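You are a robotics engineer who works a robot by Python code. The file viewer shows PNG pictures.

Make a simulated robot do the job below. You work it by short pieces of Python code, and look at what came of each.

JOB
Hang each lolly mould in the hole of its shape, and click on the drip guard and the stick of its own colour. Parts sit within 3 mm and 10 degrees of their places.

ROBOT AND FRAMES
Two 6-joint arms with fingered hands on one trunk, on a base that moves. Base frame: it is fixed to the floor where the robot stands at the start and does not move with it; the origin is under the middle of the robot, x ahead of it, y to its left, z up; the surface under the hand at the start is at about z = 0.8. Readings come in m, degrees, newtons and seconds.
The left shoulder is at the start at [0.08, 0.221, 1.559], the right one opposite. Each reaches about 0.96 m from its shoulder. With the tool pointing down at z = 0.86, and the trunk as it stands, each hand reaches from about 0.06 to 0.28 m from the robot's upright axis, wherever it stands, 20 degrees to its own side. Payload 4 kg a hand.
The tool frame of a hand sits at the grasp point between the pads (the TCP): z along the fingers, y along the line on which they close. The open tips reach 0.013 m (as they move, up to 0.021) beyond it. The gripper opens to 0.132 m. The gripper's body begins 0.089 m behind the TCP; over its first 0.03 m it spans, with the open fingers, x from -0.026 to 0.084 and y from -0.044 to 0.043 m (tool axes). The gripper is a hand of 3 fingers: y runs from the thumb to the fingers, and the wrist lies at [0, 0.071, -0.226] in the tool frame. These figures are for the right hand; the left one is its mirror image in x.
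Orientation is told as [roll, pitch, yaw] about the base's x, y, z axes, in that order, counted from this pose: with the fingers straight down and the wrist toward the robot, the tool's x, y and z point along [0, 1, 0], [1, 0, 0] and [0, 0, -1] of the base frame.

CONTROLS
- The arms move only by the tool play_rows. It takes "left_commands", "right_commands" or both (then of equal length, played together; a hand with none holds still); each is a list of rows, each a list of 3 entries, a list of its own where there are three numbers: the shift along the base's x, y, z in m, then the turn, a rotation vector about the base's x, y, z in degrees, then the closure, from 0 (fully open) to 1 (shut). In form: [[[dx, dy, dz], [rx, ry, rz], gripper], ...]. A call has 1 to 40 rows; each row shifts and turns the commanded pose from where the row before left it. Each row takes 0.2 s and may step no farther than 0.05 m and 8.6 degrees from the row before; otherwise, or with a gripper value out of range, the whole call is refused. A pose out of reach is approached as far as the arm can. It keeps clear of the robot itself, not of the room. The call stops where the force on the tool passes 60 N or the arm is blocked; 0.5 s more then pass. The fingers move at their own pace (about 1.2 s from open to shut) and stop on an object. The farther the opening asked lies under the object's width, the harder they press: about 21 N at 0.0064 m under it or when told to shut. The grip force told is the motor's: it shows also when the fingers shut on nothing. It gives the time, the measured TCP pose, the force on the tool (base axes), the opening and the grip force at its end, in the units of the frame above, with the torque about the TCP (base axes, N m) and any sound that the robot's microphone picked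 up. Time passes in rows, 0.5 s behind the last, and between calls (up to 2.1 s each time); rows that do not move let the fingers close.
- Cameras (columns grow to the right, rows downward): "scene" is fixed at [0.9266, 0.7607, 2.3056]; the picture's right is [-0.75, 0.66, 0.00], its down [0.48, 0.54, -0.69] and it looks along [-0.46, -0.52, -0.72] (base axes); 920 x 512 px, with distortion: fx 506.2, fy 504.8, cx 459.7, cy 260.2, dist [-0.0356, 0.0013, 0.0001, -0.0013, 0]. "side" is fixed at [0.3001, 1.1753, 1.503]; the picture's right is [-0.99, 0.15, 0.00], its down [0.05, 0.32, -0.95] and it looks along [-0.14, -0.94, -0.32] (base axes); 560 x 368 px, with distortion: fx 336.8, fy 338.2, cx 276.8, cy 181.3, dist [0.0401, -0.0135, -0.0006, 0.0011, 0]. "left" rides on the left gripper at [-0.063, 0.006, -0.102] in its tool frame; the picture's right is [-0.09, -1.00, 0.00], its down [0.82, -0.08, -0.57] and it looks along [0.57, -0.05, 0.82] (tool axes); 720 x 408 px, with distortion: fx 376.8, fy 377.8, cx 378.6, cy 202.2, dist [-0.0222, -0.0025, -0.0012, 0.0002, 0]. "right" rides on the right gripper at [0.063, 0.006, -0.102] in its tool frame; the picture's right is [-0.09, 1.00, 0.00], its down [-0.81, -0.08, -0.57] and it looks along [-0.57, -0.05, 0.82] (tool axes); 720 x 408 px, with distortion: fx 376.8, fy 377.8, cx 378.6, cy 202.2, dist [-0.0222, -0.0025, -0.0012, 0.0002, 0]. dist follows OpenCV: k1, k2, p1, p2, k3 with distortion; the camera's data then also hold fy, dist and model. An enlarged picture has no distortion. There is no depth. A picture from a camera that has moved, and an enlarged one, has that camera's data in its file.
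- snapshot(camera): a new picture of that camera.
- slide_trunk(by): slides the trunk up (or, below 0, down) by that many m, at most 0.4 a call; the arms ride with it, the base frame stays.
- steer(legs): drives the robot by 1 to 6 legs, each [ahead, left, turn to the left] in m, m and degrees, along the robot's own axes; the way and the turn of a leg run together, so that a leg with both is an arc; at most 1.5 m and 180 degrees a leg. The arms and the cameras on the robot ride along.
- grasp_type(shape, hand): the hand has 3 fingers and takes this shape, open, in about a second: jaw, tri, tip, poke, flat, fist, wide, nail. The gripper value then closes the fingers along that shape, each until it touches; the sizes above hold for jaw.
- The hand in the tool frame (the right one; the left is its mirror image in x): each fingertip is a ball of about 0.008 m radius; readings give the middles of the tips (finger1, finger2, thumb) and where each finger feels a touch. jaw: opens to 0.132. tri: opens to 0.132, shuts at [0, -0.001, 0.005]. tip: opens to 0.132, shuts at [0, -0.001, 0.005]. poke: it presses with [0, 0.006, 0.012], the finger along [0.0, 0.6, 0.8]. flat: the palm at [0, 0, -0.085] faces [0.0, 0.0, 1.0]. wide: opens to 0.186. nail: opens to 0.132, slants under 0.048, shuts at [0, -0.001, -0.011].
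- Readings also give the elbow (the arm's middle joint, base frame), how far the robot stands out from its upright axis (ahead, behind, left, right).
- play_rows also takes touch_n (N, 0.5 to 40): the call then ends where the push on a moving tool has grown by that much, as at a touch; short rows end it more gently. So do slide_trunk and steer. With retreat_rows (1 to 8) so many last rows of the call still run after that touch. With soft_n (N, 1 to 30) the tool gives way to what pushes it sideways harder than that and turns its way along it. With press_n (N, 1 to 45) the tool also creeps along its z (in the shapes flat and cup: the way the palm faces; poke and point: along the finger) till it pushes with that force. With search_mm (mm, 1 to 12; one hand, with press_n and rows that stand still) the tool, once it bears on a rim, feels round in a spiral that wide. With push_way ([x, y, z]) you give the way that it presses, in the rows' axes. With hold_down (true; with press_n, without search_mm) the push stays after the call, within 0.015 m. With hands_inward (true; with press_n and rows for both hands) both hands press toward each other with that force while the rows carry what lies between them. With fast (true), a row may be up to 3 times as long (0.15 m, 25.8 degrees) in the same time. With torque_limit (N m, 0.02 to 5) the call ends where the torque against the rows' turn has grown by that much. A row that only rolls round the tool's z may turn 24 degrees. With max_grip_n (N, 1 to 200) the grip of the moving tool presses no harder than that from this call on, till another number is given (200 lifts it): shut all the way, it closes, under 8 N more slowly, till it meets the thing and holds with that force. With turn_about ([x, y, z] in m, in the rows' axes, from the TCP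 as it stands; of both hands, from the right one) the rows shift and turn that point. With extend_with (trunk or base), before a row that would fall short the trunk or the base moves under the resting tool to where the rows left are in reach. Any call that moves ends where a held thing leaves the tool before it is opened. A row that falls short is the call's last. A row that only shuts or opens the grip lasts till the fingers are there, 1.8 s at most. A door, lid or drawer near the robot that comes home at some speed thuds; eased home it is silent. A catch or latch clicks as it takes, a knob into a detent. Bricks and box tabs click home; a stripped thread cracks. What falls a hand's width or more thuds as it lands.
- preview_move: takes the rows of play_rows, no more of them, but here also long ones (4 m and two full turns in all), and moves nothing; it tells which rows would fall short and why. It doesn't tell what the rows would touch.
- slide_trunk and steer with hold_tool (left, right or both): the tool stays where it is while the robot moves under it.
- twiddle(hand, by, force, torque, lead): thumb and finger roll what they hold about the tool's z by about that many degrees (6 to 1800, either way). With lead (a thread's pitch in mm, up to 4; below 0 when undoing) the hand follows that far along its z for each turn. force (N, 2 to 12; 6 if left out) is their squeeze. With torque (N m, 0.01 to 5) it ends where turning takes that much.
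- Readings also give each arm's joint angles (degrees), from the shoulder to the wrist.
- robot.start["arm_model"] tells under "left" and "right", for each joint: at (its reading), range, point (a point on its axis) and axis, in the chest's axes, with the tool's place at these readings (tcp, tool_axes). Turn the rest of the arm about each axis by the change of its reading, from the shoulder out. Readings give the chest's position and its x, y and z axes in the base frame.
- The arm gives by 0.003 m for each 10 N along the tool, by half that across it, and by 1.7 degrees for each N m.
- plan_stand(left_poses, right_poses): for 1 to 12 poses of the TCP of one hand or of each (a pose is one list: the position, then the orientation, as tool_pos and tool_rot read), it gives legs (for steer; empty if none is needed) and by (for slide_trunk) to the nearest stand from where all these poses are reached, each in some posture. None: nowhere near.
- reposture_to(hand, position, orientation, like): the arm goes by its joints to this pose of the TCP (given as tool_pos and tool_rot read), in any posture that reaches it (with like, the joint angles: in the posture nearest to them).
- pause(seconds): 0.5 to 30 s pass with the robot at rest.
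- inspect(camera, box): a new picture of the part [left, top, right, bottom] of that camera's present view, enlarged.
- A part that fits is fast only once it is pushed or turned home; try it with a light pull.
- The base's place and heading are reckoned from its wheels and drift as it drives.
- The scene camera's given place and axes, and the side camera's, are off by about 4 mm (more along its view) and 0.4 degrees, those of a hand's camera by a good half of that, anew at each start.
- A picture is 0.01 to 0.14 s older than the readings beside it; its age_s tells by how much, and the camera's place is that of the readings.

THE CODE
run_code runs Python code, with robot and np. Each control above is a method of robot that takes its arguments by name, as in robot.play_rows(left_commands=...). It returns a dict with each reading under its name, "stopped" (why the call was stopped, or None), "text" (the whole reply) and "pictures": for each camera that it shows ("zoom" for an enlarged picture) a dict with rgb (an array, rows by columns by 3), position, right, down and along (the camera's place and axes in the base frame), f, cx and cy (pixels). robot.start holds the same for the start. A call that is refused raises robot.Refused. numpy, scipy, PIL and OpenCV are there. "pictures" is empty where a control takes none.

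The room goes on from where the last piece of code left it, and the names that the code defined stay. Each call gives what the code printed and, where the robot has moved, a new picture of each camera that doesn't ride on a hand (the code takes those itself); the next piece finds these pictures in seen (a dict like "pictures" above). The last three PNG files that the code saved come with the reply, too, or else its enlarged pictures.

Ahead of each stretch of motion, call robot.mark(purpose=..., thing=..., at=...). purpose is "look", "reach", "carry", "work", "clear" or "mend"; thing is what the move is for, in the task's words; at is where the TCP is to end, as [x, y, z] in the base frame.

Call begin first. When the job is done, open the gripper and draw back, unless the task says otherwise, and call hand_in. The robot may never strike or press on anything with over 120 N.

Request:
begin()

```text
The code runs in /workdir/runs/start0.
time: 0.0
left_tool_pos: [0.5997, 0.22, 0.9425]
left_tool_rot: [0.1, 0.1, 0.0]
left_contact_force: [0.5, 0.0, -1.0]
left_wrist_torque: [0.02, 0.01, -0.02]
left_width: 0.1315
left_finger_force: 0.1
left_shape: jaw
left_fingertips: [[-0.0108, 0.0739, 0.0054], [0.0114, 0.0742, 0.0062], [-0.0001, -0.0755, 0.0049]]
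left_joint angles: [0.0, 39.2, 0.0, 36.5, 0.0, -115.6, 0.0]
left_elbow: [0.3475, 0.2184, 1.2925]
right_tool_pos: [0.215, -0.6245, 0.941]
right_tool_rot: [0.1, 0.2, 0.0]
right_contact_force: [-0.4, -1.2, -1.0]
right_wrist_torque: [0.02, 0.01, 0.0]
right_width: 0.1319
right_finger_force: 0.0
right_shape: jaw
right_fingertips: [[0.012, 0.0743, 0.0049], [-0.0127, 0.0741, 0.0058], [0.0006, -0.0754, 0.0049]]
right_joint angles: [63.3, 10.9, 0.0, 80.6, -37.0, -108.0, -69.8]
right_elbow: [0.1285, -0.3175, 1.198]
trunk travel left (down, up): [-0.811, 0.029]
robot x, y, heading: [0.0005, 0.001, 0.1]
stands out: [0.726, 0.29, 0.291, 0.675]
chest position: [0.0031, -0.0014, 1.5591]
chest axes: [[1.0, 0.0, -0.0024], [0.0, 1.0, 0.0009], [0.0024, -0.0009, 1.0]]
at 0 s; pictures: scene, side
```

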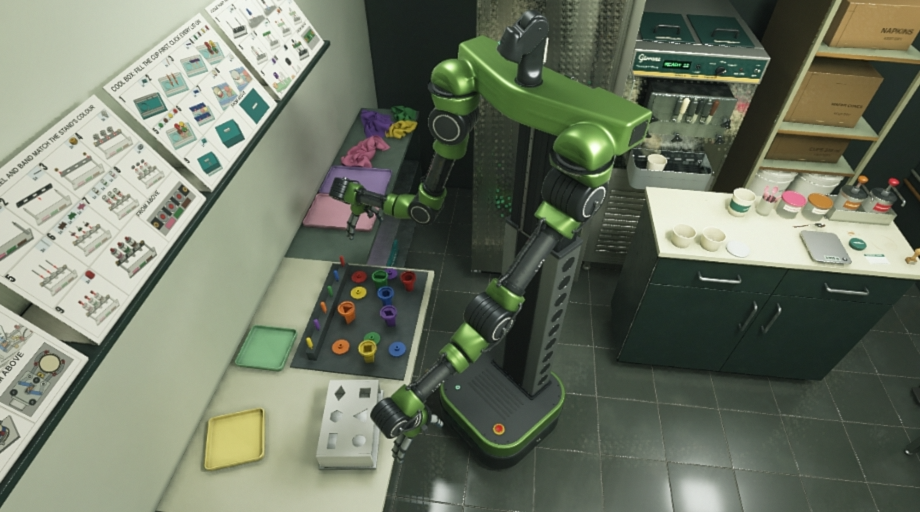

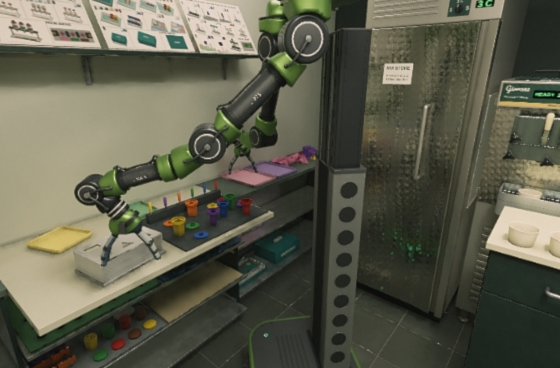

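```python
import numpy as np, cv2
from PIL import Image
print(robot.start.keys())
print({k:v for k,v in robot.start.items() if k not in ('pictures','text')})
r=robot.inspect(camera="scene", box=[280,240,450,385])
r2=robot.inspect(camera="scene", box=[300,365,420,480])
r3=robot.inspect(camera="side", box=[130,170,290,260])
print(r['text'])
print({k:(v if k!='rgb' else v.shape) for k,v in r['pictures']['zoom'].items()})
```

```text
dict_keys(['stopped', 'text', 'time', 'left_tool_pos', 'left_tool_rot', 'left_contact_force', 'left_wrist_torque', 'left_width', 'left_finger_force', 'left_shape', 'left_fingertips', 'left_joint angles', 'left_elbow', 'right_tool_pos', 'right_tool_rot', 'right_contact_force', 'right_wrist_torque', 'right_width', 'right_finger_force', 'right_shape', 'right_fingertips', 'right_joint angles', 'right_elbow', 'trunk travel left (down, up)', 'robot x, y, heading', 'stands out', 'chest position', 'chest axes', 'pictures', 'arm_model'])
{'stopped': None, 'time': 0.0, 'left_tool_pos': [0.5997, 0.22, 0.9425], 'left_tool_rot': [0.1, 0.1, 0.0], 'left_contact_force': [0.5, 0.0, -1.0], 'left_wrist_torque': [0.02, 0.01, -0.02], 'left_width': 0.1315, 'left_finger_force': 0.1, 'left_shape': 'jaw', 'left_fingertips': [[-0.0108, 0.0739, 0.0054], [0.0114, 0.0742, 0.0062], [-0.0001, -0.0755, 0.0049]], 'left_joint angles': [0.0, 39.2, 0.0, 36.5, 0.0, -115.6, 0.0], 'left_elbow': [0.3475, 0.2184, 1.2925], 'right_tool_pos': [0.215, -0.6245, 0.941], 'right_tool_rot': [0.1, 0.2, 0.0], 'right_contact_force': [-0.4, -1.2, -1.0], 'right_wrist_torque': [0.02, 0.01, 0.0], 'right_width': 0.1319, 'right_finger_force': 0.0, 'right_shape': 'jaw', 'right_fingertips': [[0.012, 0.0743, 0.0049], [-0.0127, 0.0741, 0.0058], [0.0006, -0.0754, 0.0049]], 'right_joint angles': [63.3, 10.9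, 0.0, 80.6, -37.0, -108.0, -69.8], 'right_elbow': [0.1285, -0.3175, 1.198], 'trunk travel left (down, up)': [-0.811, 0.029], 'robot x, y, heading': [0.0005, 0.001, 0.1], 'stands out': [0.726, 0.29, 0.291, 0.675], 'chest position': [0.0031, -0.0014, 1.5591], 'chest axes': [[1.0, 0.0, -0.0024], [0.0, 1.0, 0.0009], [0.0024, -0.0009, 1.0]], 'arm_model': {'left': {'at': [0.0, 39.17, 0.0, 36.48, 0.0, -115.58, 0.0], 'range': [[-107.0, 107.0], [-66.0, 124.0], [0.0, 0.0], [2.0, 147.0], [-164.0, 164.0], [-115.0, 115.0], [-172.0, 172.0]], 'point': [[0.076, 0.2224, 0.1037], [0.0762, 0.2223, 0.0001], [0.1475, 0.2222, -0.0869], [0.3432, 0.222, -0.266], [0.4399, 0.222, -0.3296], [0.6654, 0.2219, -0.3867], [0.6206, 0.2219, -0.4405]], 'axis': [[-0.0024, 0.0009, 1.0], [0.0, -1.0, 0.0009], [0.0, 0.0, 0.0], [0.0, -1.0, 0.0009], [-0.9694, 0.0002, 0.2454], [0.0001, -1.0, 0.001], [0.64, 0.0008, 0.7684]], 'slides': [False, False, False, False, False, False, False], 'tcp': [0.5955, 0.2217, -0.6126], 'tool_axes': [[-0.0001, 1.0, -0.001], [1.0, 0.0001, 0.0036], [0.0036, -0.001, -1.0]]}, 'right': {'at': [63.26, 10.88, 0.0, 80.62, -37.05, -107.99, -69.81], 'range': [[-107.0, 107.0], [-66.0, 124.0], [0.0, 0.0], [2.0, 147.0], [-164.0, 164.0], [-115.0, 115.0], [-172.0, 172.0]], 'point': [[0.076, -0.2193, 0.1041], [0.0762, -0.2194, 0.0005], [0.0861, -0.2385, -0.1099], [0.1257, -0.3162, -0.3603], [0.1755, -0.4149, -0.3952], [0.2801, -0.6225, -0.3886], [0.2353, -0.6225, -0.4424]], 'axis': [[0.0024, -0.0009, -1.0], [-0.8931, -0.45, -0.0017], [0.0, 0.0, 0.0], [-0.8931, -0.45, -0.0017], [0.4497, -0.8927, 0.0282], [-0.7214, -0.3444, 0.6008], [-0.6398, -0.0007, -0.7685]], 'slides': [False, False, False, False, False, False, False], 'tcp': [0.2103, -0.6227, -0.6145], 'tool_axes': [[0.0001, 1.0, -0.001], [1.0,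 -0.0001, 0.0039], [0.0039, -0.001, -1.0]]}}}
3.50 times; it has an f, cx and cy of its own
{'position': array([0.9266, 0.7607, 2.3056]), 'right': array([-0.7501,  0.6614,  0.    ]), 'down': array([ 0.4756,  0.5393, -0.6949]), 'along': array([-0.4596, -0.5212, -0.7191]), 'f': 1769.7, 'cx': 792.5, 'cy': 71.0, 'age_s': 0.097, 'rgb': (511, 920, 3)}
at 0 s; pictures: 002_zoom.png, 003_zoom.png, 004_zoom.png
```

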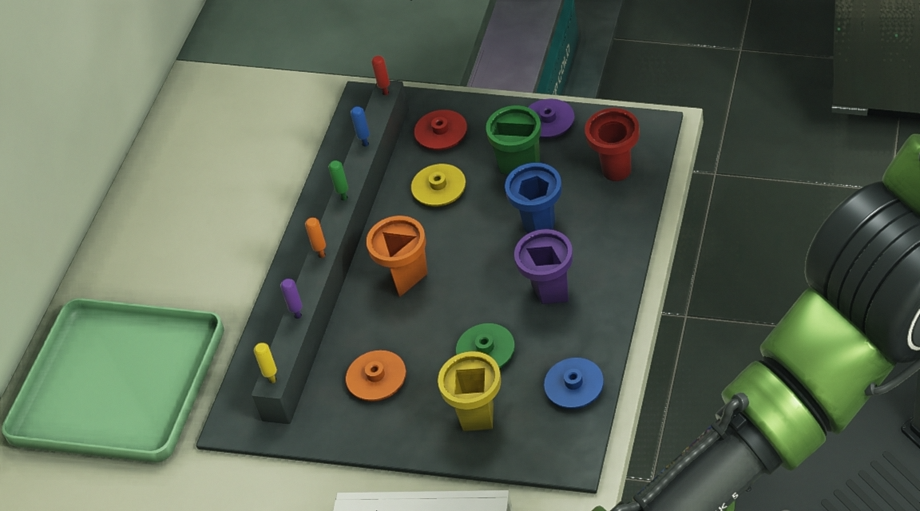

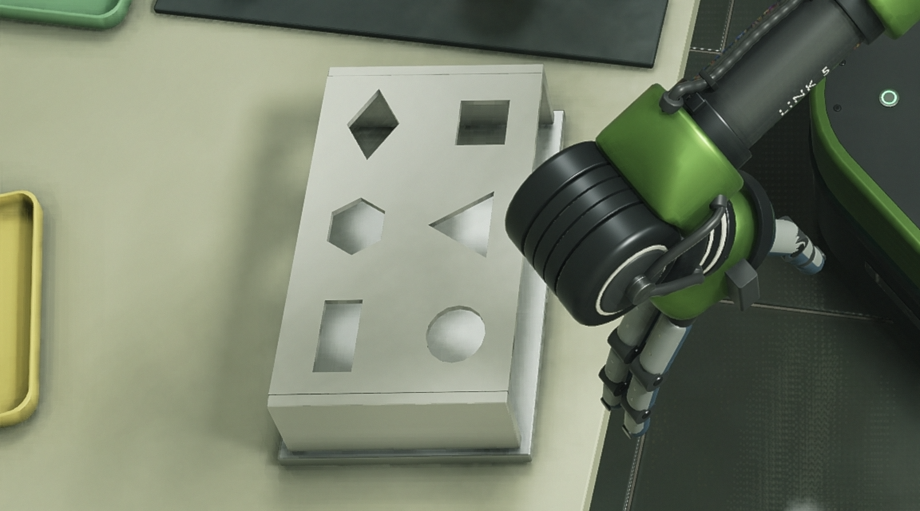

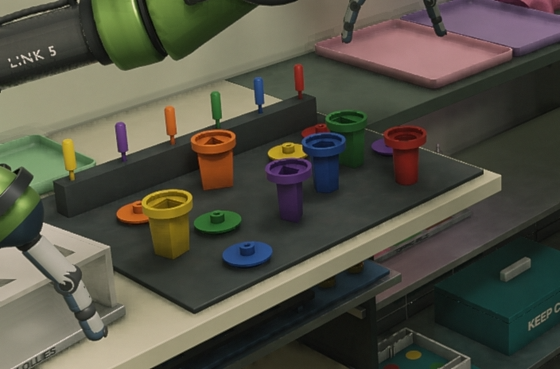

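```python
import os
def save(p,name,scale=1):
    im=Image.fromarray(np.asarray(p['rgb']).astype(np.uint8))
    if scale!=1: im=im.resize((int(im.width*scale),int(im.height*scale)),Image.LANCZOS)
    im.save(name)
sl=robot.snapshot(camera="left"); sr=robot.snapshot(camera="right")
save(sl['pictures']['left'],'l0.png',1.5); save(sr['pictures']['right'],'r0.png',1.5)
r=robot.inspect(camera="side", box=[0,0,260,70])
save(r['pictures']['zoom'],'post.png',1.5)
print({k:(v if k!='rgb' else v.shape) for k,v in sl['pictures']['left'].items()})
print({k:(v if k!='rgb' else v.shape) for k,v in robot.start['pictures']['scene'].items()})
```

```text
{'position': array([0.6059, 0.1547, 1.0449]), 'right': array([-9.958e-01, -9.200e-02,  6.000e-04]), 'down': array([-0.0748,  0.8141,  0.5758]), 'along': array([-0.0535,  0.5734, -0.8176]), 'f': 376.8, 'cx': 378.6, 'cy': 202.2, 'fy': 377.8, 'dist': array([-0.0222, -0.0025, -0.0012,  0.0002,  0.    ]), 'model': 'radial', 'age_s': 0.019, 'rgb': (408, 720, 3)}
{'position': array([0.9266, 0.7607, 2.3056]), 'right': array([-0.7501,  0.6614,  0.    ]), 'down': array([ 0.4756,  0.5393, -0.6949]), 'along': array([-0.4596, -0.5212, -0.7191]), 'f': 506.2, 'cx': 459.7, 'cy': 260.2, 'fy': 504.8, 'dist': array([-0.0356,  0.0013,  0.0001, -0.0013,  0.    ]), 'model': 'radial', 'age_s': 0.097, 'rgb': (512, 920, 3)}
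at 0 s; pictures: l0.png, r0.png, post.png
```

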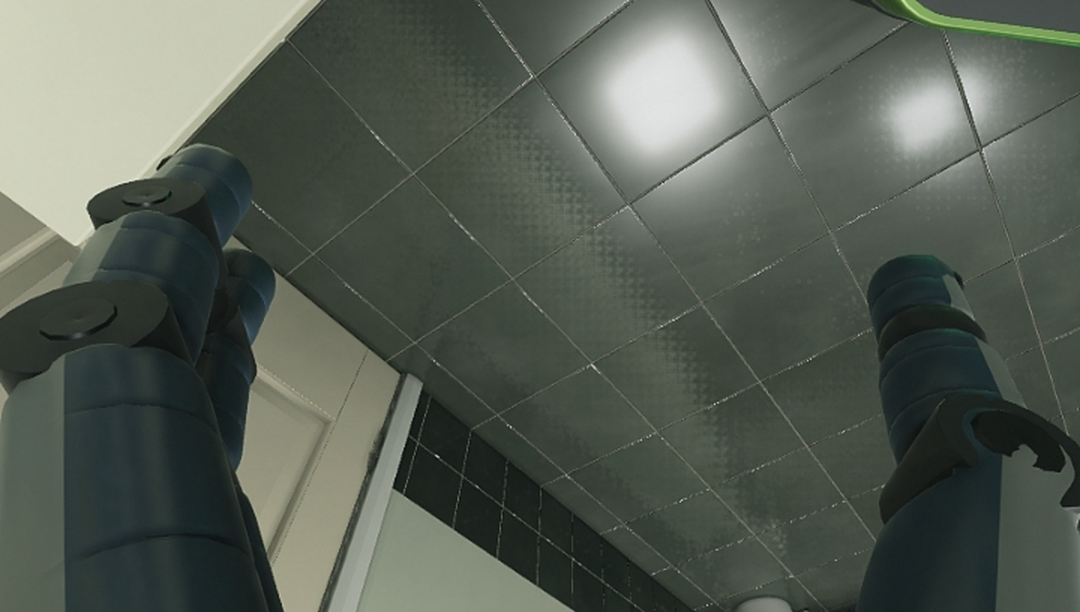

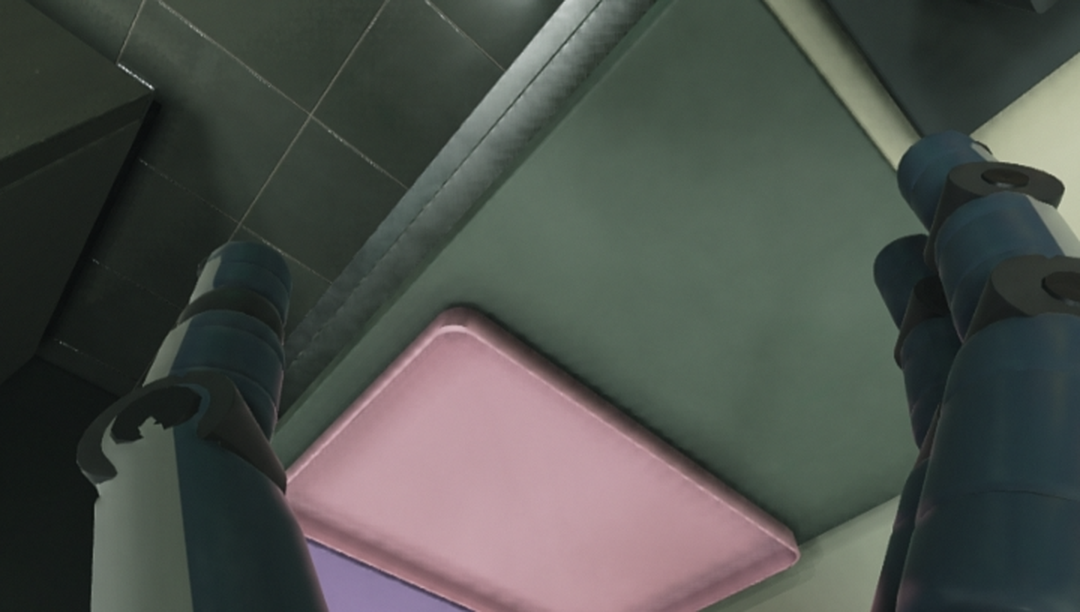

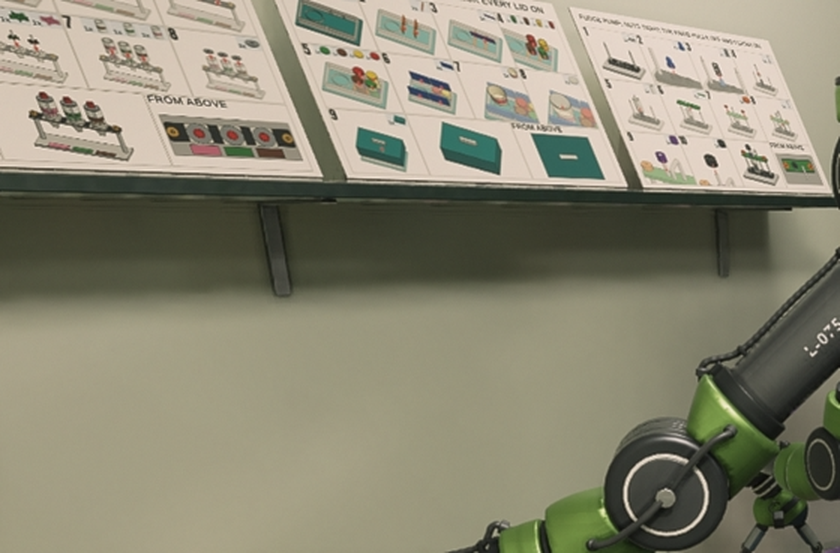

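```python
Z={}
def zoom(cam,box,name,scale=1):
    p=robot.inspect(camera=cam,box=box)['pictures']['zoom']; Z[name]=p; save(p,name+'.png',scale); return p
zoom('scene',[325,255,425,312],'sA')
zoom('scene',[310,285,420,372],'sB')
zoom('side',[160,190,260,245],'dA',1.6)
for k in Z: print(k,Z[k]['f'],Z[k]['cx'],Z[k]['cy'],Z[k]['rgb'].shape)
```

```text
sA 4516.9 1217.0 46.5 (511, 920, 3)
sB 2949.5 1013.3 -145.0 (511, 920, 3)
dA 1894.1 654.4 -18.2 (369, 560, 3)
at 0 s; pictures: sA.png, sB.png, dA.png
```

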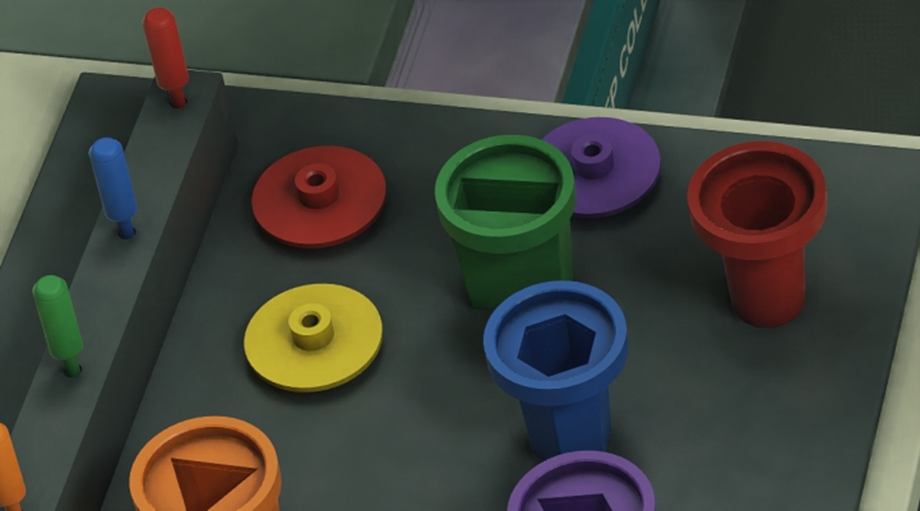

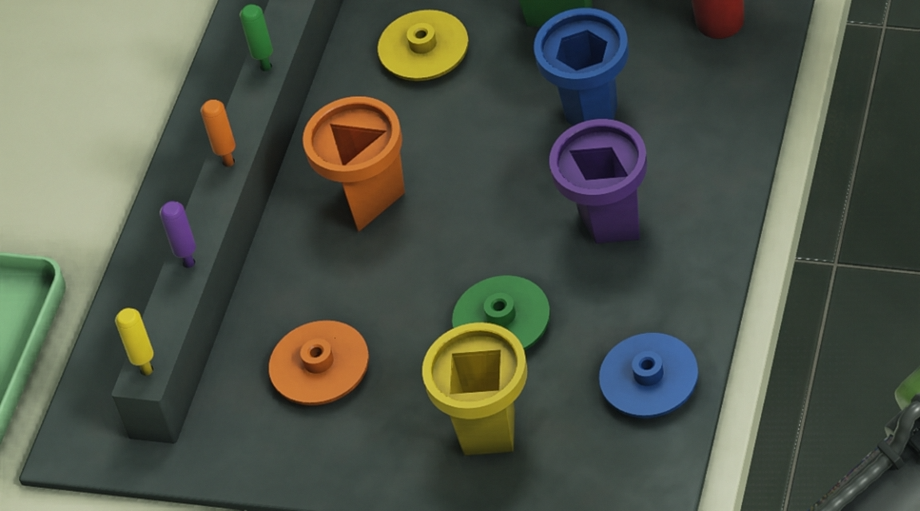

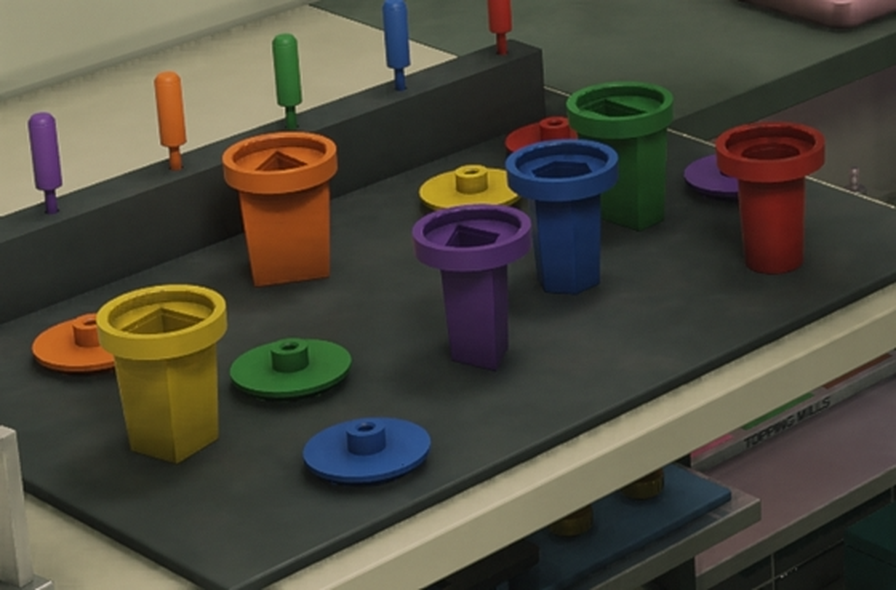

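```python
def ray(p,u,v):
    fy=p.get('fy',p['f'])
    x=(u-p['cx'])/p['f']; y=(v-p['cy'])/fy
    if 'dist' in p and p['dist'] is not None:
        K=np.array([[p['f'],0,p['cx']],[0,fy,p['cy']],[0,0,1]])
        x,y=cv2.undistortPoints(np.array([[[u,v]]],float),K,np.array(p['dist'],float))[0,0]
    d=np.array(p['along'])+x*np.array(p['right'])+y*np.array(p['down'])
    return np.array(p['position'],float), d/np.linalg.norm(d)
def onz(p,u,v,z):
    o,d=ray(p,u,v); return o+d*(z-o[2])/d[2]
def proj(p,X):
    X=np.atleast_2d(np.array(X,float))-p['position']
    a=X@np.array(p['along']); x=X@np.array(p['right'])/a; y=X@np.array(p['down'])/a
    if 'dist' in p and p['dist'] is not None:
        k1,k2,p1,p2,k3=p['dist']; r2=x*x+y*y; rad=1+k1*r2+k2*r2**2+k3*r2**3
        x,y=x*rad+2*p1*x*y+p2*(r2+2*x*x), y*rad+p1*(r2+2*y*y)+2*p2*x*y
    return np.stack([x*p['f']+p['cx'], y*p.get('fy',p['f'])+p['cy']],1)
def tri(obs):
    A=np.zeros((3,3));b=np.zeros(3);R=[]
    for p,u,v in obs:
        o,d=ray(p,u,v);M=np.eye(3)-np.outer(d,d);A+=M;b+=M@o;R.append((o,M))
    X=np.linalg.solve(A,b)
    return X,[np.linalg.norm(M@(X-o)) for o,M in R]
np.set_printoptions(precision=4,suppress=True,linewidth=150)
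S1=dict(r['pictures']['zoom']) 
S1=robot.inspect(camera="scene", box=[280,240,450,385])['pictures']['zoom']
SR=robot.inspect(camera="scene", box=[300,365,420,480])['pictures']['zoom']
D1=robot.inspect(camera="side", box=[130,170,290,260])['pictures']['zoom']
dA=Z['dA']
m={'red':((612,127),(770,140)),'green':((514,126),(620,99)),'blue':((533,183),(562,158)),'purple':((543,249),(472,225)),'orange':((396,237),(279,149)),'yellow':((469,374),(162,306))}
for k,(a,b) in m.items():
    print('mould',k,*tri([(S1,*a),(dA,b[0]/1.6,b[1]/1.6)]))
g={'blue':((573,376),(366,425)),'green':((485,341),(290,345)),'yellow':((437,178),(471,170)),'red':((439,123),(555,121))}
for k,(a,b) in g.items():
    print('guard',k,*tri([(S1,*a),(dA,b[0]/1.6,b[1]/1.6)]))
s={'yellow':((261,346),(68,140)),'purple':((288,282),(122,123)),'orange':((312,221),(169,106)),'green':((335,164),(215,92)),'blue':((357,110),(258,78)),'red':((378,59),(298,65))}
for k,(a,b) in s.items():
    print('stick',k,*tri([(S1,*a),(D1,*b)]))
zoom('side',[60,215,175,295],'dR',1.6)
zoom('scene',[312,375,385,445],'sR',1.3)
```

```text
mould red [ 0.2244 -0.3259  0.8996] [np.float64(0.0036034583713608166), np.float64(0.0036034583713608205)]
mould green [ 0.3024 -0.3963  0.9003] [np.float64(0.003954684597970005), np.float64(0.003954684597970051)]
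mould blue [ 0.3338 -0.3182  0.899 ] [np.float64(0.0036950901795830536), np.float64(0.003695090179582867)]
mould purple [ 0.3776 -0.2408  0.8975] [np.float64(0.0028701245205854944), np.float64(0.002870124520585631)]
mould orange [ 0.4809 -0.3502  0.9005] [np.float64(0.00335370059774845), np.float64(0.003353700597748373)]
mould yellow [ 0.5186 -0.1647  0.898 ] [np.float64(0.003242376971938975), np.float64(0.003242376971939125)]
guard blue [ 0.4274 -0.1295  0.8462] [np.float64(0.004178877242657299), np.float64(0.00417887724265735)]
guard green [ 0.4692 -0.2206  0.8473] [np.float64(0.003841852159016524), np.float64(0.003841852159016774)]
guard yellow [ 0.3869 -0.4306  0.8496] [np.float64(0.003719694344962332), np.float64(0.0037196943449624414)]
guard red [ 0.3405 -0.4961  0.8506] [np.float64(0.003972247175459892), np.float64(0.0039722471754600015)]
stick yellow [ 0.6562 -0.303   0.9252] [np.float64(0.0029524474642913193), np.float64(0.0029524474642914)]
stick purple [ 0.5977 -0.353   0.9252] [np.float64(0.003761469685555195), np.float64(0.003761469685555099)]
stick orange [ 0.5419 -0.4009  0.9287] [np.float64(0.003205009787491396), np.float64(0.003205009787491527)]
stick green [ 0.4846 -0.4521  0.9277] [np.float64(0.0031438153507781907), np.float64(0.003143815350778051)]
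stick blue [ 0.4273 -0.5019  0.9285] [np.float64(0.0032705249596171404), np.float64(0.003270524959617283)]
stick red [ 0.3702 -0.551   0.9294] [np.float64(0.003102479532325625), np.float64(0.0031024795323256974)]
at 0 s; pictures: dR.png, sR.png
```

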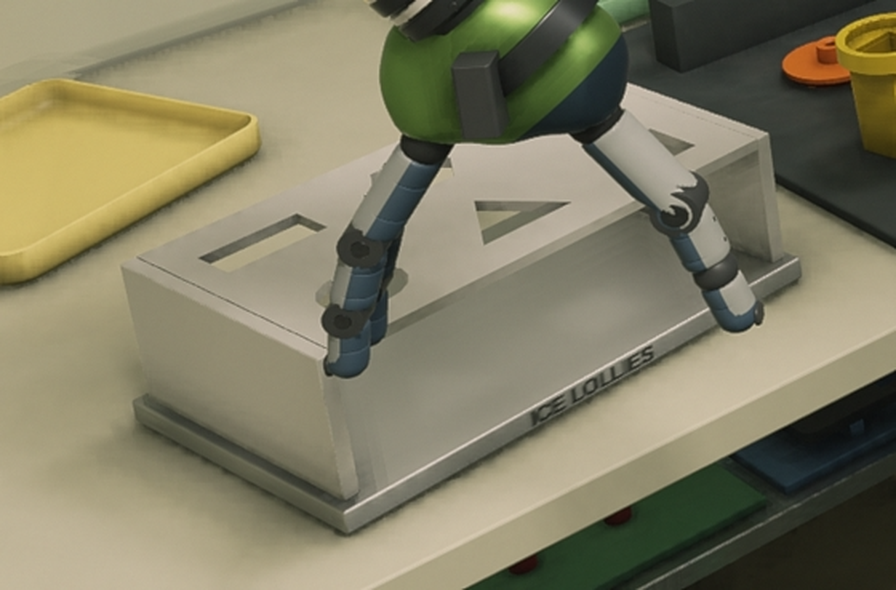

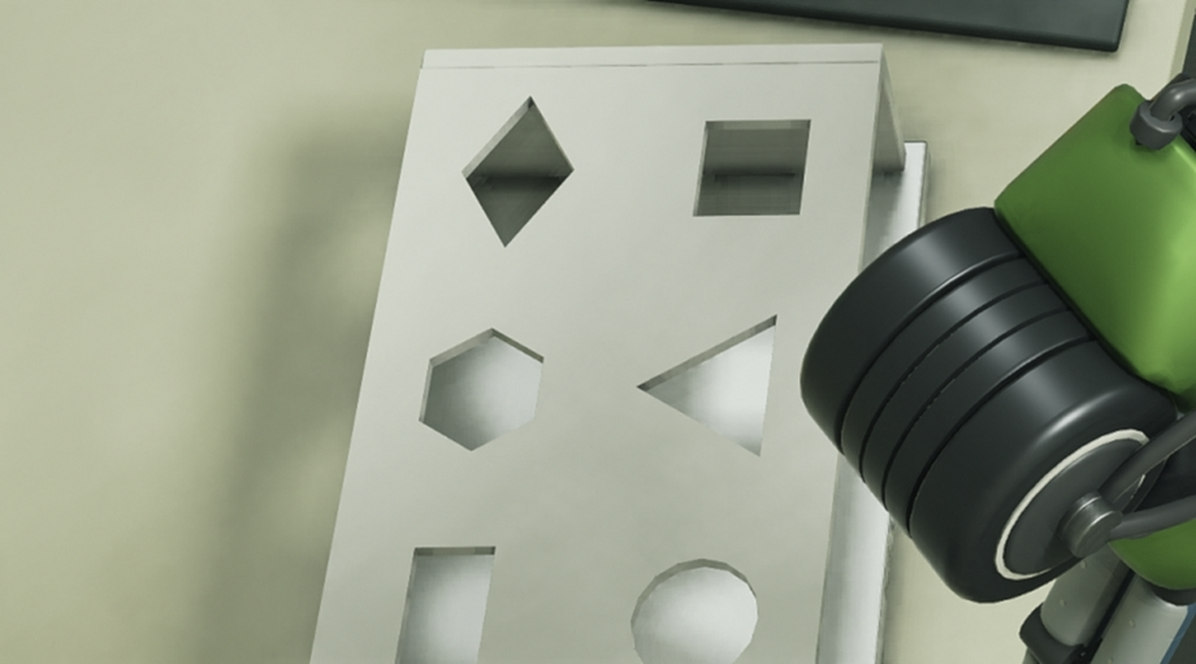

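```python
from scipy.spatial.transform import Rotation as Rot
R0=np.array([[0,1,0],[1,0,0],[0,0,-1]],float).T
def toolR(rot): return Rot.from_euler('xyz',rot,degrees=True).as_matrix()@R0
st=robot.start
tipsW={}
for h in ('left','right'):
    tipsW[h]=np.array(st[h+'_tool_pos'])+np.array(st[h+'_fingertips'])@toolR(st[h+'_tool_rot']).T
    print(h,tipsW[h])
def marked(p,pts,name,scale=1.5,rad=None):
    im=cv2.resize(np.ascontiguousarray(p['rgb']).astype(np.uint8),None,fx=scale,fy=scale,interpolation=cv2.INTER_CUBIC)
    for X in np.atleast_2d(pts):
        u,v=proj(p,X)[0]; 
        if abs(u)>5000 or abs(v)>5000: continue
        c=(int(round(((u+.5)*scale-.5)*16)),int(round(((v+.5)*scale-.5)*16)))
        cv2.circle(im,c,24,(255,0,0),-1,cv2.LINE_AA,4)
        if rad: cv2.circle(im,c,int(16*scale*rad*p['f']/((X-p['position'])@p['along'])),(255,255,0),1,cv2.LINE_AA,4)
    Image.fromarray(im).save(name)
a=zoom('scene',[380,405,460,470],'sLt'); b=zoom('scene',[325,195,405,250],'sRt'); c=zoom('side',[215,150,275,190],'dRt')
marked(a,tipsW['left'],'m1.png',1.2,0.008);marked(b,tipsW['right'],'m2.png',1.2,0.008)
marked(Z['dR'],tipsW['left'],'m3.png',1.6,0.008);marked(c,tipsW['right'],'m4.png',1.6,0.008)
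i3=Image.open('m3.png');i4=Image.open('m4.png');W=Image.new('RGB',(i3.width*2,i3.height));W.paste(i3,(0,0));W.paste(i4,(i3.width,0));W.save('m34.png')
Image.open('m1.png').save('m1b.png');Image.open('m2.png').save('m2b.png')
```

```text
left [[0.6736 0.2092 0.937 ]
 [0.6739 0.2314 0.9362]
 [0.5242 0.2199 0.9377]]
right [[ 0.2893 -0.6125  0.9359]
 [ 0.2891 -0.6372  0.9349]
 [ 0.1396 -0.6239  0.9364]]
at 0 s; pictures: m34.png, m1b.png, m2b.png
```

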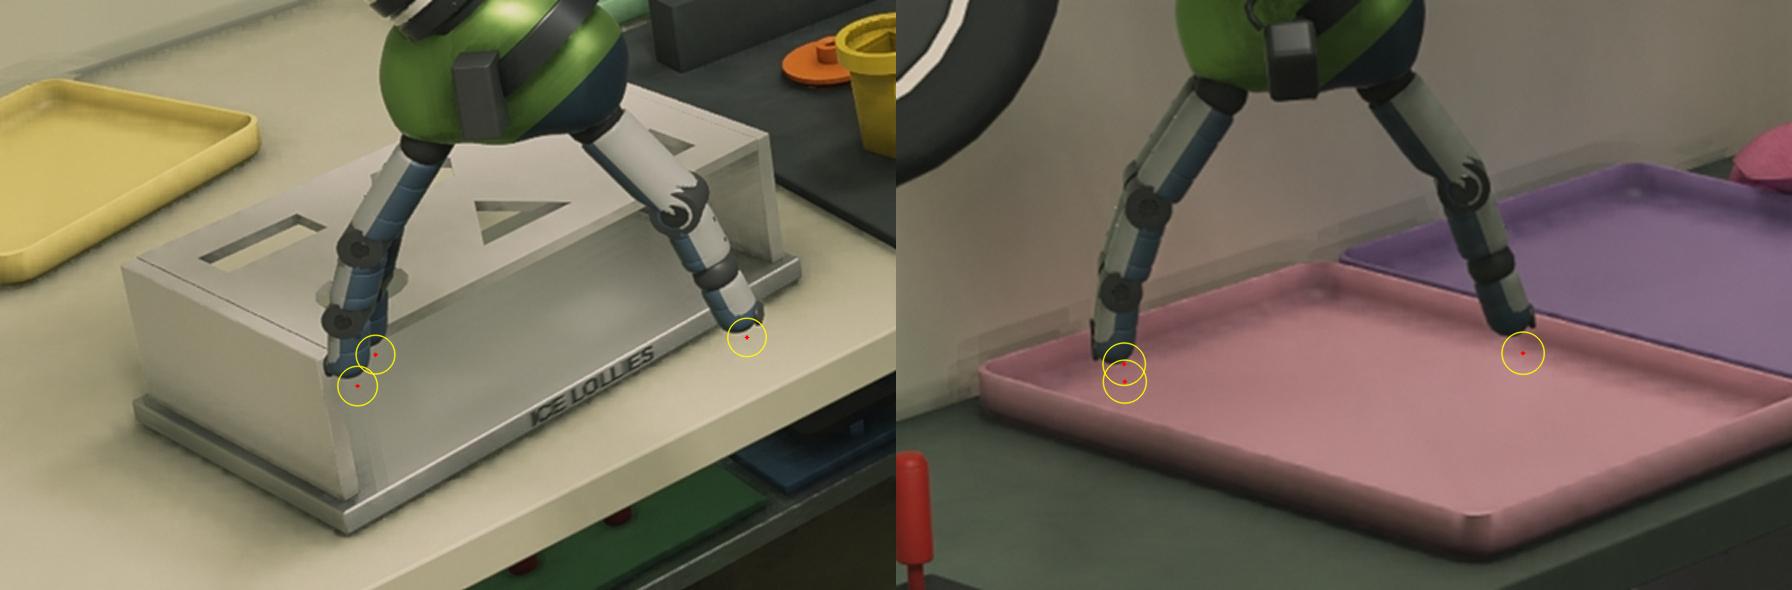

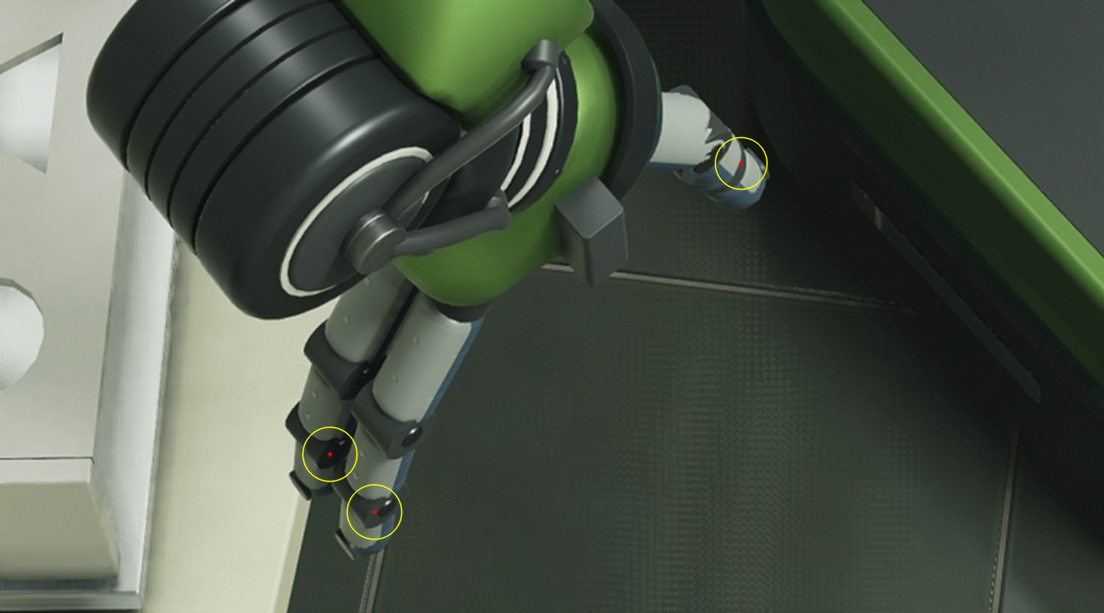

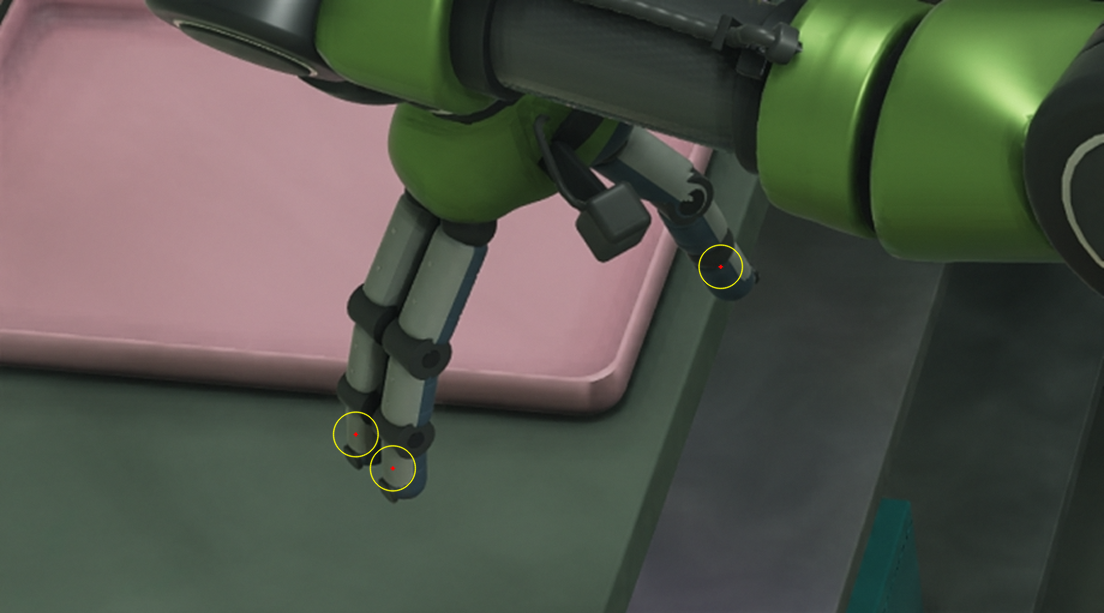

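```python
from scipy.optimize import least_squares
def adj(p,x):
    q=dict(p); R=Rot.from_rotvec(x[3:6]).as_matrix()
    q['position']=np.array(p['position'])+x[:3]
    for k in('right','down','along'): q[k]=R@np.array(p[k])
    return q
def us(u,v,s): return ((u+.5)/s-.5,(v+.5)/s-.5)
ctrl=[('d',Z['dR'],us(367,323,1.6),tipsW['left'][0]),('d',Z['dR'],us(347,356,1.6),tipsW['left'][1]),('d',Z['dR'],us(738,311,1.6),tipsW['left'][2]),
('d',Z['dRt'],us(1113-896,346,1.6),tipsW['right'][0]),('d',Z['dRt'],us(1511-896,314,1.6),tipsW['right'][2]),
('s',Z['sLt'],us(320,474,1.2),tipsW['left'][0]),('s',Z['sLt'],us(366,530,1.2),tipsW['left'][1]),('s',Z['sLt'],us(738,183,1.2),tipsW['left'][2]),
('s',Z['sRt'],us(403,478,1.2),tipsW['right'][0]),('s',Z['sRt'],us(368,445,1.2),tipsW['right'][1]),('s',Z['sRt'],us(732,279,1.2),tipsW['right'][2])]
ties=[]
for k,(a,b) in m.items(): ties.append(('mould',k,(S1,*a),(dA,*us(*b,1.6))))
for k,(a,b) in g.items(): ties.append(('guard',k,(S1,*a),(dA,*us(*b,1.6))))
for k,(a,b) in s.items(): ties.append(('stick',k,(S1,*a),(D1,*b)))
for k,(a,b) in {'c1':((268,406),(121,266)),'c2':((505,403),(320,366)),'c3':((542,65),(769,133)),'t1':((487,256),(484,245)),'t2':((494,191),(571,202)),'r1':((312,372),(199,258))}.items():
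    ties.append(('rack',k,(SR,*a),(Z['dR'],*us(*b,1.6))))
def res(x,ret=False):
    xs,xd=x[:6],x[6:]; r=list(x[:3]/0.004)+list(x[3:6]/np.radians(.4))+list(x[6:9]/0.004)+list(x[9:]/np.radians(.4))
    for c,p,uv,X in ctrl:
        o,d=ray(adj(p,xs if c=='s' else xd),*uv); e=(X-o)-d*((X-o)@d); r+=list(e/0.0012)
    P={}
    for t,k,a,b in ties:
        o1,d1=ray(adj(a[0],xs),*a[1:]);o2,d2=ray(adj(b[0],xd),*b[1:]);n=np.cross(d1,d2);n/=np.linalg.norm(n)
        r.append((o1-o2)@n/0.001)
        P.setdefault(t,{})[k]=tri([(adj(a[0],xs),*a[1:]),(adj(b[0],xd),*b[1:])])[0]
    for t in P:
        z=np.array([v[2] for v in P[t].values()]); r+=list((z-z.mean())/0.001)
    return P if ret else np.array(r)
sol=least_squares(res,np.zeros(12),x_scale=0.005); xs,xd=sol.x[:6],sol.x[6:]
print(sol.x[:3],np.degrees(sol.x[3:6]),sol.x[6:9],np.degrees(sol.x[9:]),np.round(sol.fun,1))
P=res(sol.x,True)
for t in P:
    for k in P[t]: print(t,k,P[t][k])
zoom('scene',[410,340,600,480],'base')
```

```text
[-0.001  -0.     -0.0006] [-0.011   0.2931  0.3915] [-0.0015  0.0007 -0.0031] [ 0.3622  0.1569 -0.0328] [-0.2 -0.  -0.2 -0.   0.7  1.  -0.4  0.2 -0.8  0.9  0.4 -0.1  0.6  1.  -1.3 -0.   0.5 -0.9  0.4  0.2 -0.2  0.4 -0.4  1.4  0.3  0.  -0.1 -1.  -0.5
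  0.4 -0.4 -0.4  0.2  0.  -0.7  0.3 -0.2  0.2 -0.2  0.1 -0.2  0.2 -0.3  0.3 -0.1  0.4 -0.7  0.   1.8  0.2  0.8 -0.4 -0.2 -0.3 -0.9  0.3 -1.2 -0.
  0.2 -0.   0.3  0.6  0.2 -1.   1.2  0.8 -0.3 -0.1  0.  -0.4 -1.   0.9  0.5 -0.   0.1 -0.2  0.1 -0.9 -1.4  1.6 -0.   0.2  0.6 -0.3 -3.7  0.6  1.7
  1.5  0.2]
mould red [ 0.2161 -0.3469  0.8793]
mould green [ 0.2955 -0.4181  0.8794]
mould blue [ 0.3274 -0.3376  0.879 ]
mould purple [ 0.3717 -0.2579  0.8784]
mould orange [ 0.4767 -0.3687  0.8803]
mould yellow [ 0.5146 -0.1784  0.8799]
guard blue [ 0.4219 -0.1435  0.8277]
guard green [ 0.4644 -0.2361  0.8277]
guard yellow [ 0.3812 -0.4522  0.8275]
guard red [ 0.3342 -0.5201  0.8278]
stick yellow [ 0.6542 -0.3187  0.9056]
stick purple [ 0.5951 -0.3705  0.9051]
stick orange [ 0.5387 -0.4203  0.9081]
stick green [ 0.4807 -0.4734  0.9065]
stick blue [ 0.4225 -0.5252  0.9067]
stick red [ 0.3646 -0.5764  0.9071]
rack c1 [0.8386 0.0455 0.8845]
rack c2 [0.7205 0.1431 0.8811]
rack c3 [ 0.5601 -0.046   0.8853]
rack t1 [0.674  0.053  0.8864]
rack t2 [0.6433 0.0156 0.8863]
rack r1 [0.805  0.0444 0.8849]
at 0 s; pictures: base.png
```

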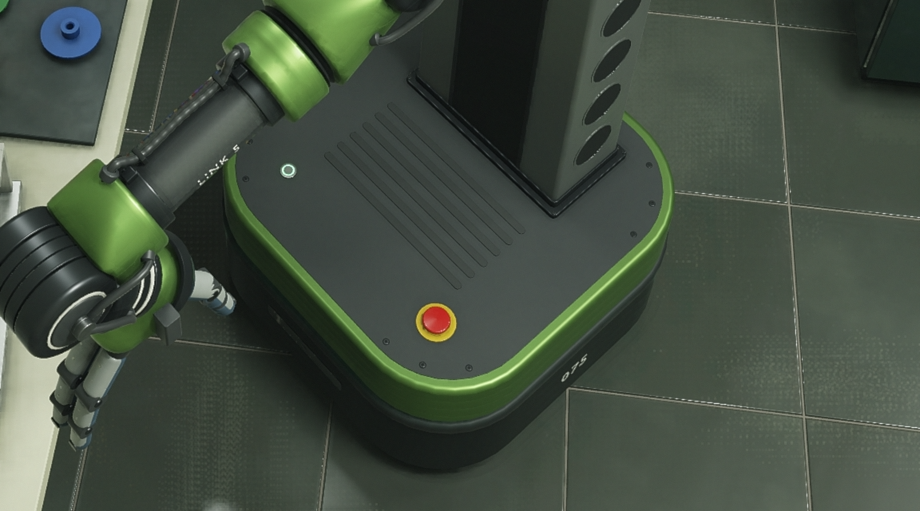

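```python
def sc(box):  return adj(robot.inspect(camera='scene',box=box)['pictures']['zoom'],xs)
def sd(box):  return adj(robot.inspect(camera='side',box=box)['pictures']['zoom'],xd)
SC=adj(robot.start['pictures']['scene'],xs); SD=adj(robot.start['pictures']['side'],xd)
def zat(cam,X,half=14):
    u,v=proj(SC if cam=='scene' else SD,X)[0]; b=[int(round(u-half*1.6)),int(round(v-half)),int(round(u+half*1.6)),int(round(v+half))]
    return sc(b) if cam=='scene' else sd(b)
def ortho(p,c,z,half=0.04,n=400,grid=0.01):
    # picture: right=+x, up=+y
    t=(np.arange(n)+.5)/n*2*half-half
    X,Y=np.meshgrid(c[0]+t,c[1]-t); uv=proj(p,np.stack([X.ravel(),Y.ravel(),np.full(n*n,z)],1)).astype(np.float32)
    im=cv2.remap(np.ascontiguousarray(p['rgb']).astype(np.uint8),uv[:,0].reshape(n,n),uv[:,1].reshape(n,n),cv2.INTER_CUBIC)
    if grid:
        for k in np.arange(-10,11):
            q=int(round(n/2+k*grid/half*n/2))
            cv2.line(im,(q,0),(q,8),(255,255,255),1);cv2.line(im,(0,q),(8,q),(255,255,255),1)
        cv2.drawMarker(im,(n//2,n//2),(255,255,255),cv2.MARKER_CROSS,10,1)
    return im
def tile(ims,name,cols=3):
    rows=[np.hstack(ims[i:i+cols]+[np.zeros_like(ims[0])]*(cols-len(ims[i:i+cols]))) for i in range(0,len(ims),cols)]
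    Image.fromarray(np.vstack(rows)).save(name)
cols=['red','green','blue','purple','orange','yellow']
MZ={k:zat('scene',P['mould'][k],16) for k in cols}
tile([ortho(MZ[k],P['mould'][k],0.8795) for k in cols],'mo.png')
SRa=adj(SR,xs)
hpx={'purple':(373,123),'yellow':(483,122),'blue':(356,226),'orange':(470,224),'green':(338,336),'red':(456,334)}
H0={k:onz(SRa,*hpx[k],0.8855) for k in cols}; print(H0)
HZ={k:zat('scene',H0[k],18) for k in cols}
tile([ortho(HZ[k],H0[k],0.8855) for k in cols],'ho.png')
B=adj(Z['base'],xs)
for zz in (0.22,0.26,0.3):
    print(zz,[onz(B,*q,zz)[:2] for q in [(226,185),(300,290),(445,395),(580,315),(675,195),(640,122)]])
```

```text
{'red': array([0.7196, 0.0848, 0.8855]), 'green': array([0.7795, 0.0347, 0.8855]), 'blue': array([ 0.7292, -0.0253,  0.8855]), 'purple': array([ 0.6785, -0.0857,  0.8855]), 'orange': array([0.6691, 0.0248, 0.8855]), 'yellow': array([ 0.6188, -0.035 ,  0.8855])}
0.22 [array([ 0.208 , -0.1871]), array([ 0.2306, -0.0172]), array([0.1883, 0.1932]), array([-0.0048,  0.2295]), array([-0.2157,  0.1987]), array([-0.2625,  0.0983])]
0.26 [array([ 0.2218, -0.1689]), array([ 0.244 , -0.0023]), array([0.2025, 0.2041]), array([0.0131, 0.2397]), array([-0.1938,  0.2095]), array([-0.2397,  0.111 ])]
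0.3 [array([ 0.2356, -0.1507]), array([0.2573, 0.0126]), array([0.2166, 0.215 ]), array([0.0309, 0.2499]), array([-0.1719,  0.2202]), array([-0.2169,  0.1237])]
at 0 s; pictures: mo.png, ho.png
```

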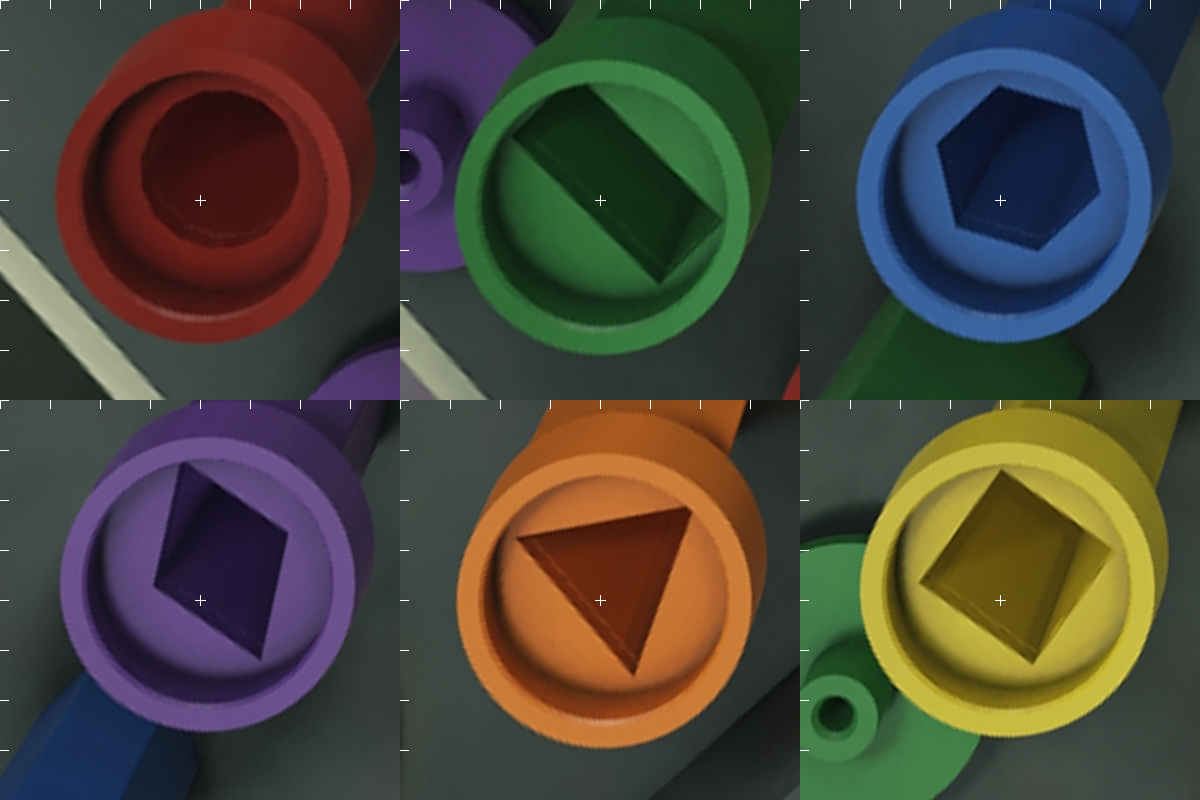

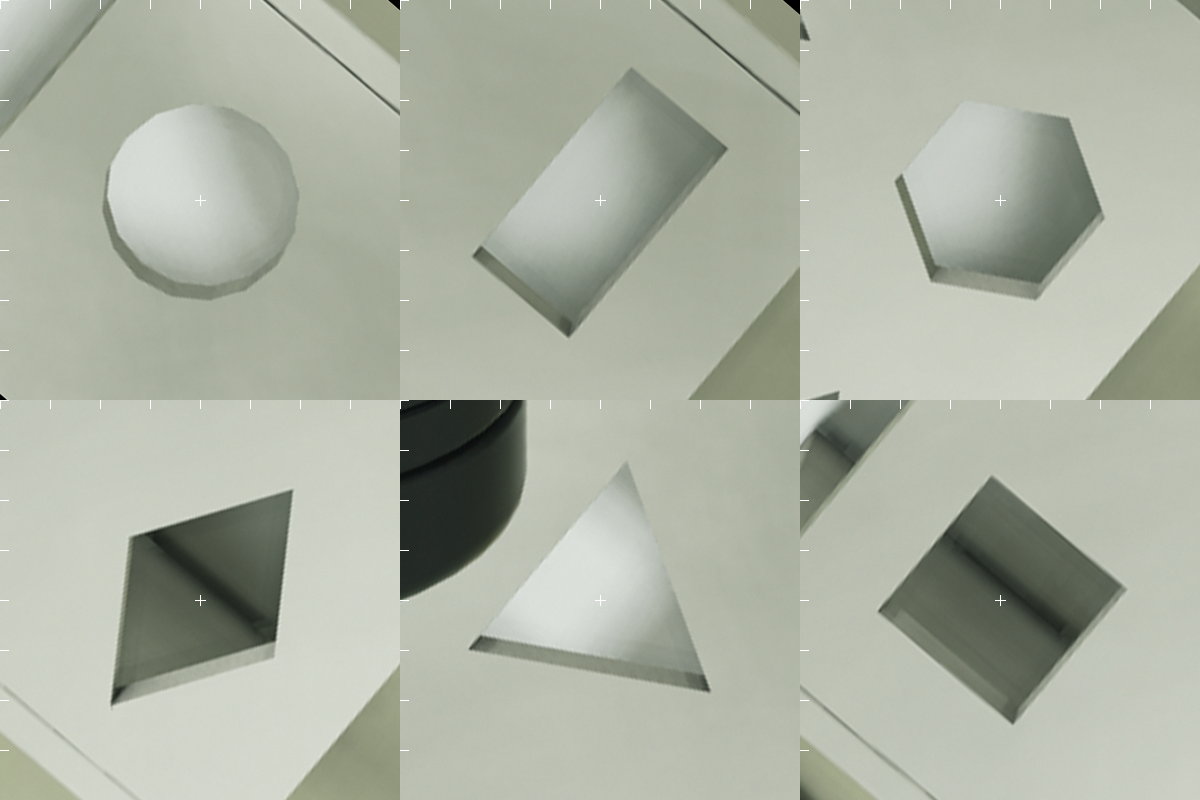

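```python
def rule(p,c,zs,name=None,scale=1.6,rads=()):
    im=cv2.resize(np.ascontiguousarray(p['rgb']).astype(np.uint8),None,fx=scale,fy=scale,interpolation=cv2.INTER_CUBIC)
    for r_,z in rads:
        t=np.linspace(0,2*np.pi,60)
        uv=(proj(p,np.stack([c[0]+r_*np.cos(t),c[1]+r_*np.sin(t),np.full(60,z)],1))+.5)*scale-.5
        for q in uv: cv2.circle(im,(int(q[0]*16),int(q[1]*16)),14,(255,255,255),-1,cv2.LINE_AA,4)
    for z in zs:
        u,v=(proj(p,[c[0],c[1],z])[0]+.5)*scale-.5
        cv2.line(im,(int(u)-6,int(round(v))),(int(u)+6,int(round(v))),(255,255,255),1)
        cv2.putText(im,'%.3f'%z,(int(u)+8,int(v)+4),0,0.35,(255,255,255),1)
    if name: Image.fromarray(im).save(name)
    return im
gb=zat('side',P['guard']['blue']-[0,0,.008],7); my=zat('side',P['mould']['yellow']-[0,0,.035],14); sy=zat('side',P['stick']['purple']-[0,0,.03],12)
rule(gb,P['guard']['blue'],np.arange(0.805,0.835,0.005),'g.png',2)
rule(my,P['mould']['yellow'],np.arange(0.80,0.885,0.01),'my.png',2,rads=[(0.0294,0.8795),(0.0294,0.8695)])
rule(sy,P['stick']['purple'],np.arange(0.84,0.915,0.01),'sy.png',2)
for q,X in((gb,P['guard']['blue']),(my,P['mould']['yellow']),(sy,P['stick']['purple'])): print('px/mm',2*q['f']/((X-q['position'])@q['along'])/1000, 'elev',np.degrees(np.arcsin(-q['along'][2])), np.degrees(np.arcsin((q['position']-X)[2]/np.linalg.norm(q['position']-X))))
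```

```text
px/mm 7.5025501191770365 elev 19.03361458591215 26.89592784583408
px/mm 6.014158553952416 elev 19.03361458591215 24.323351082983393
px/mm 6.284043476146839 elev 19.03361458591215 20.69262407392714
at 0 s; pictures: g.png, my.png, sy.png
```

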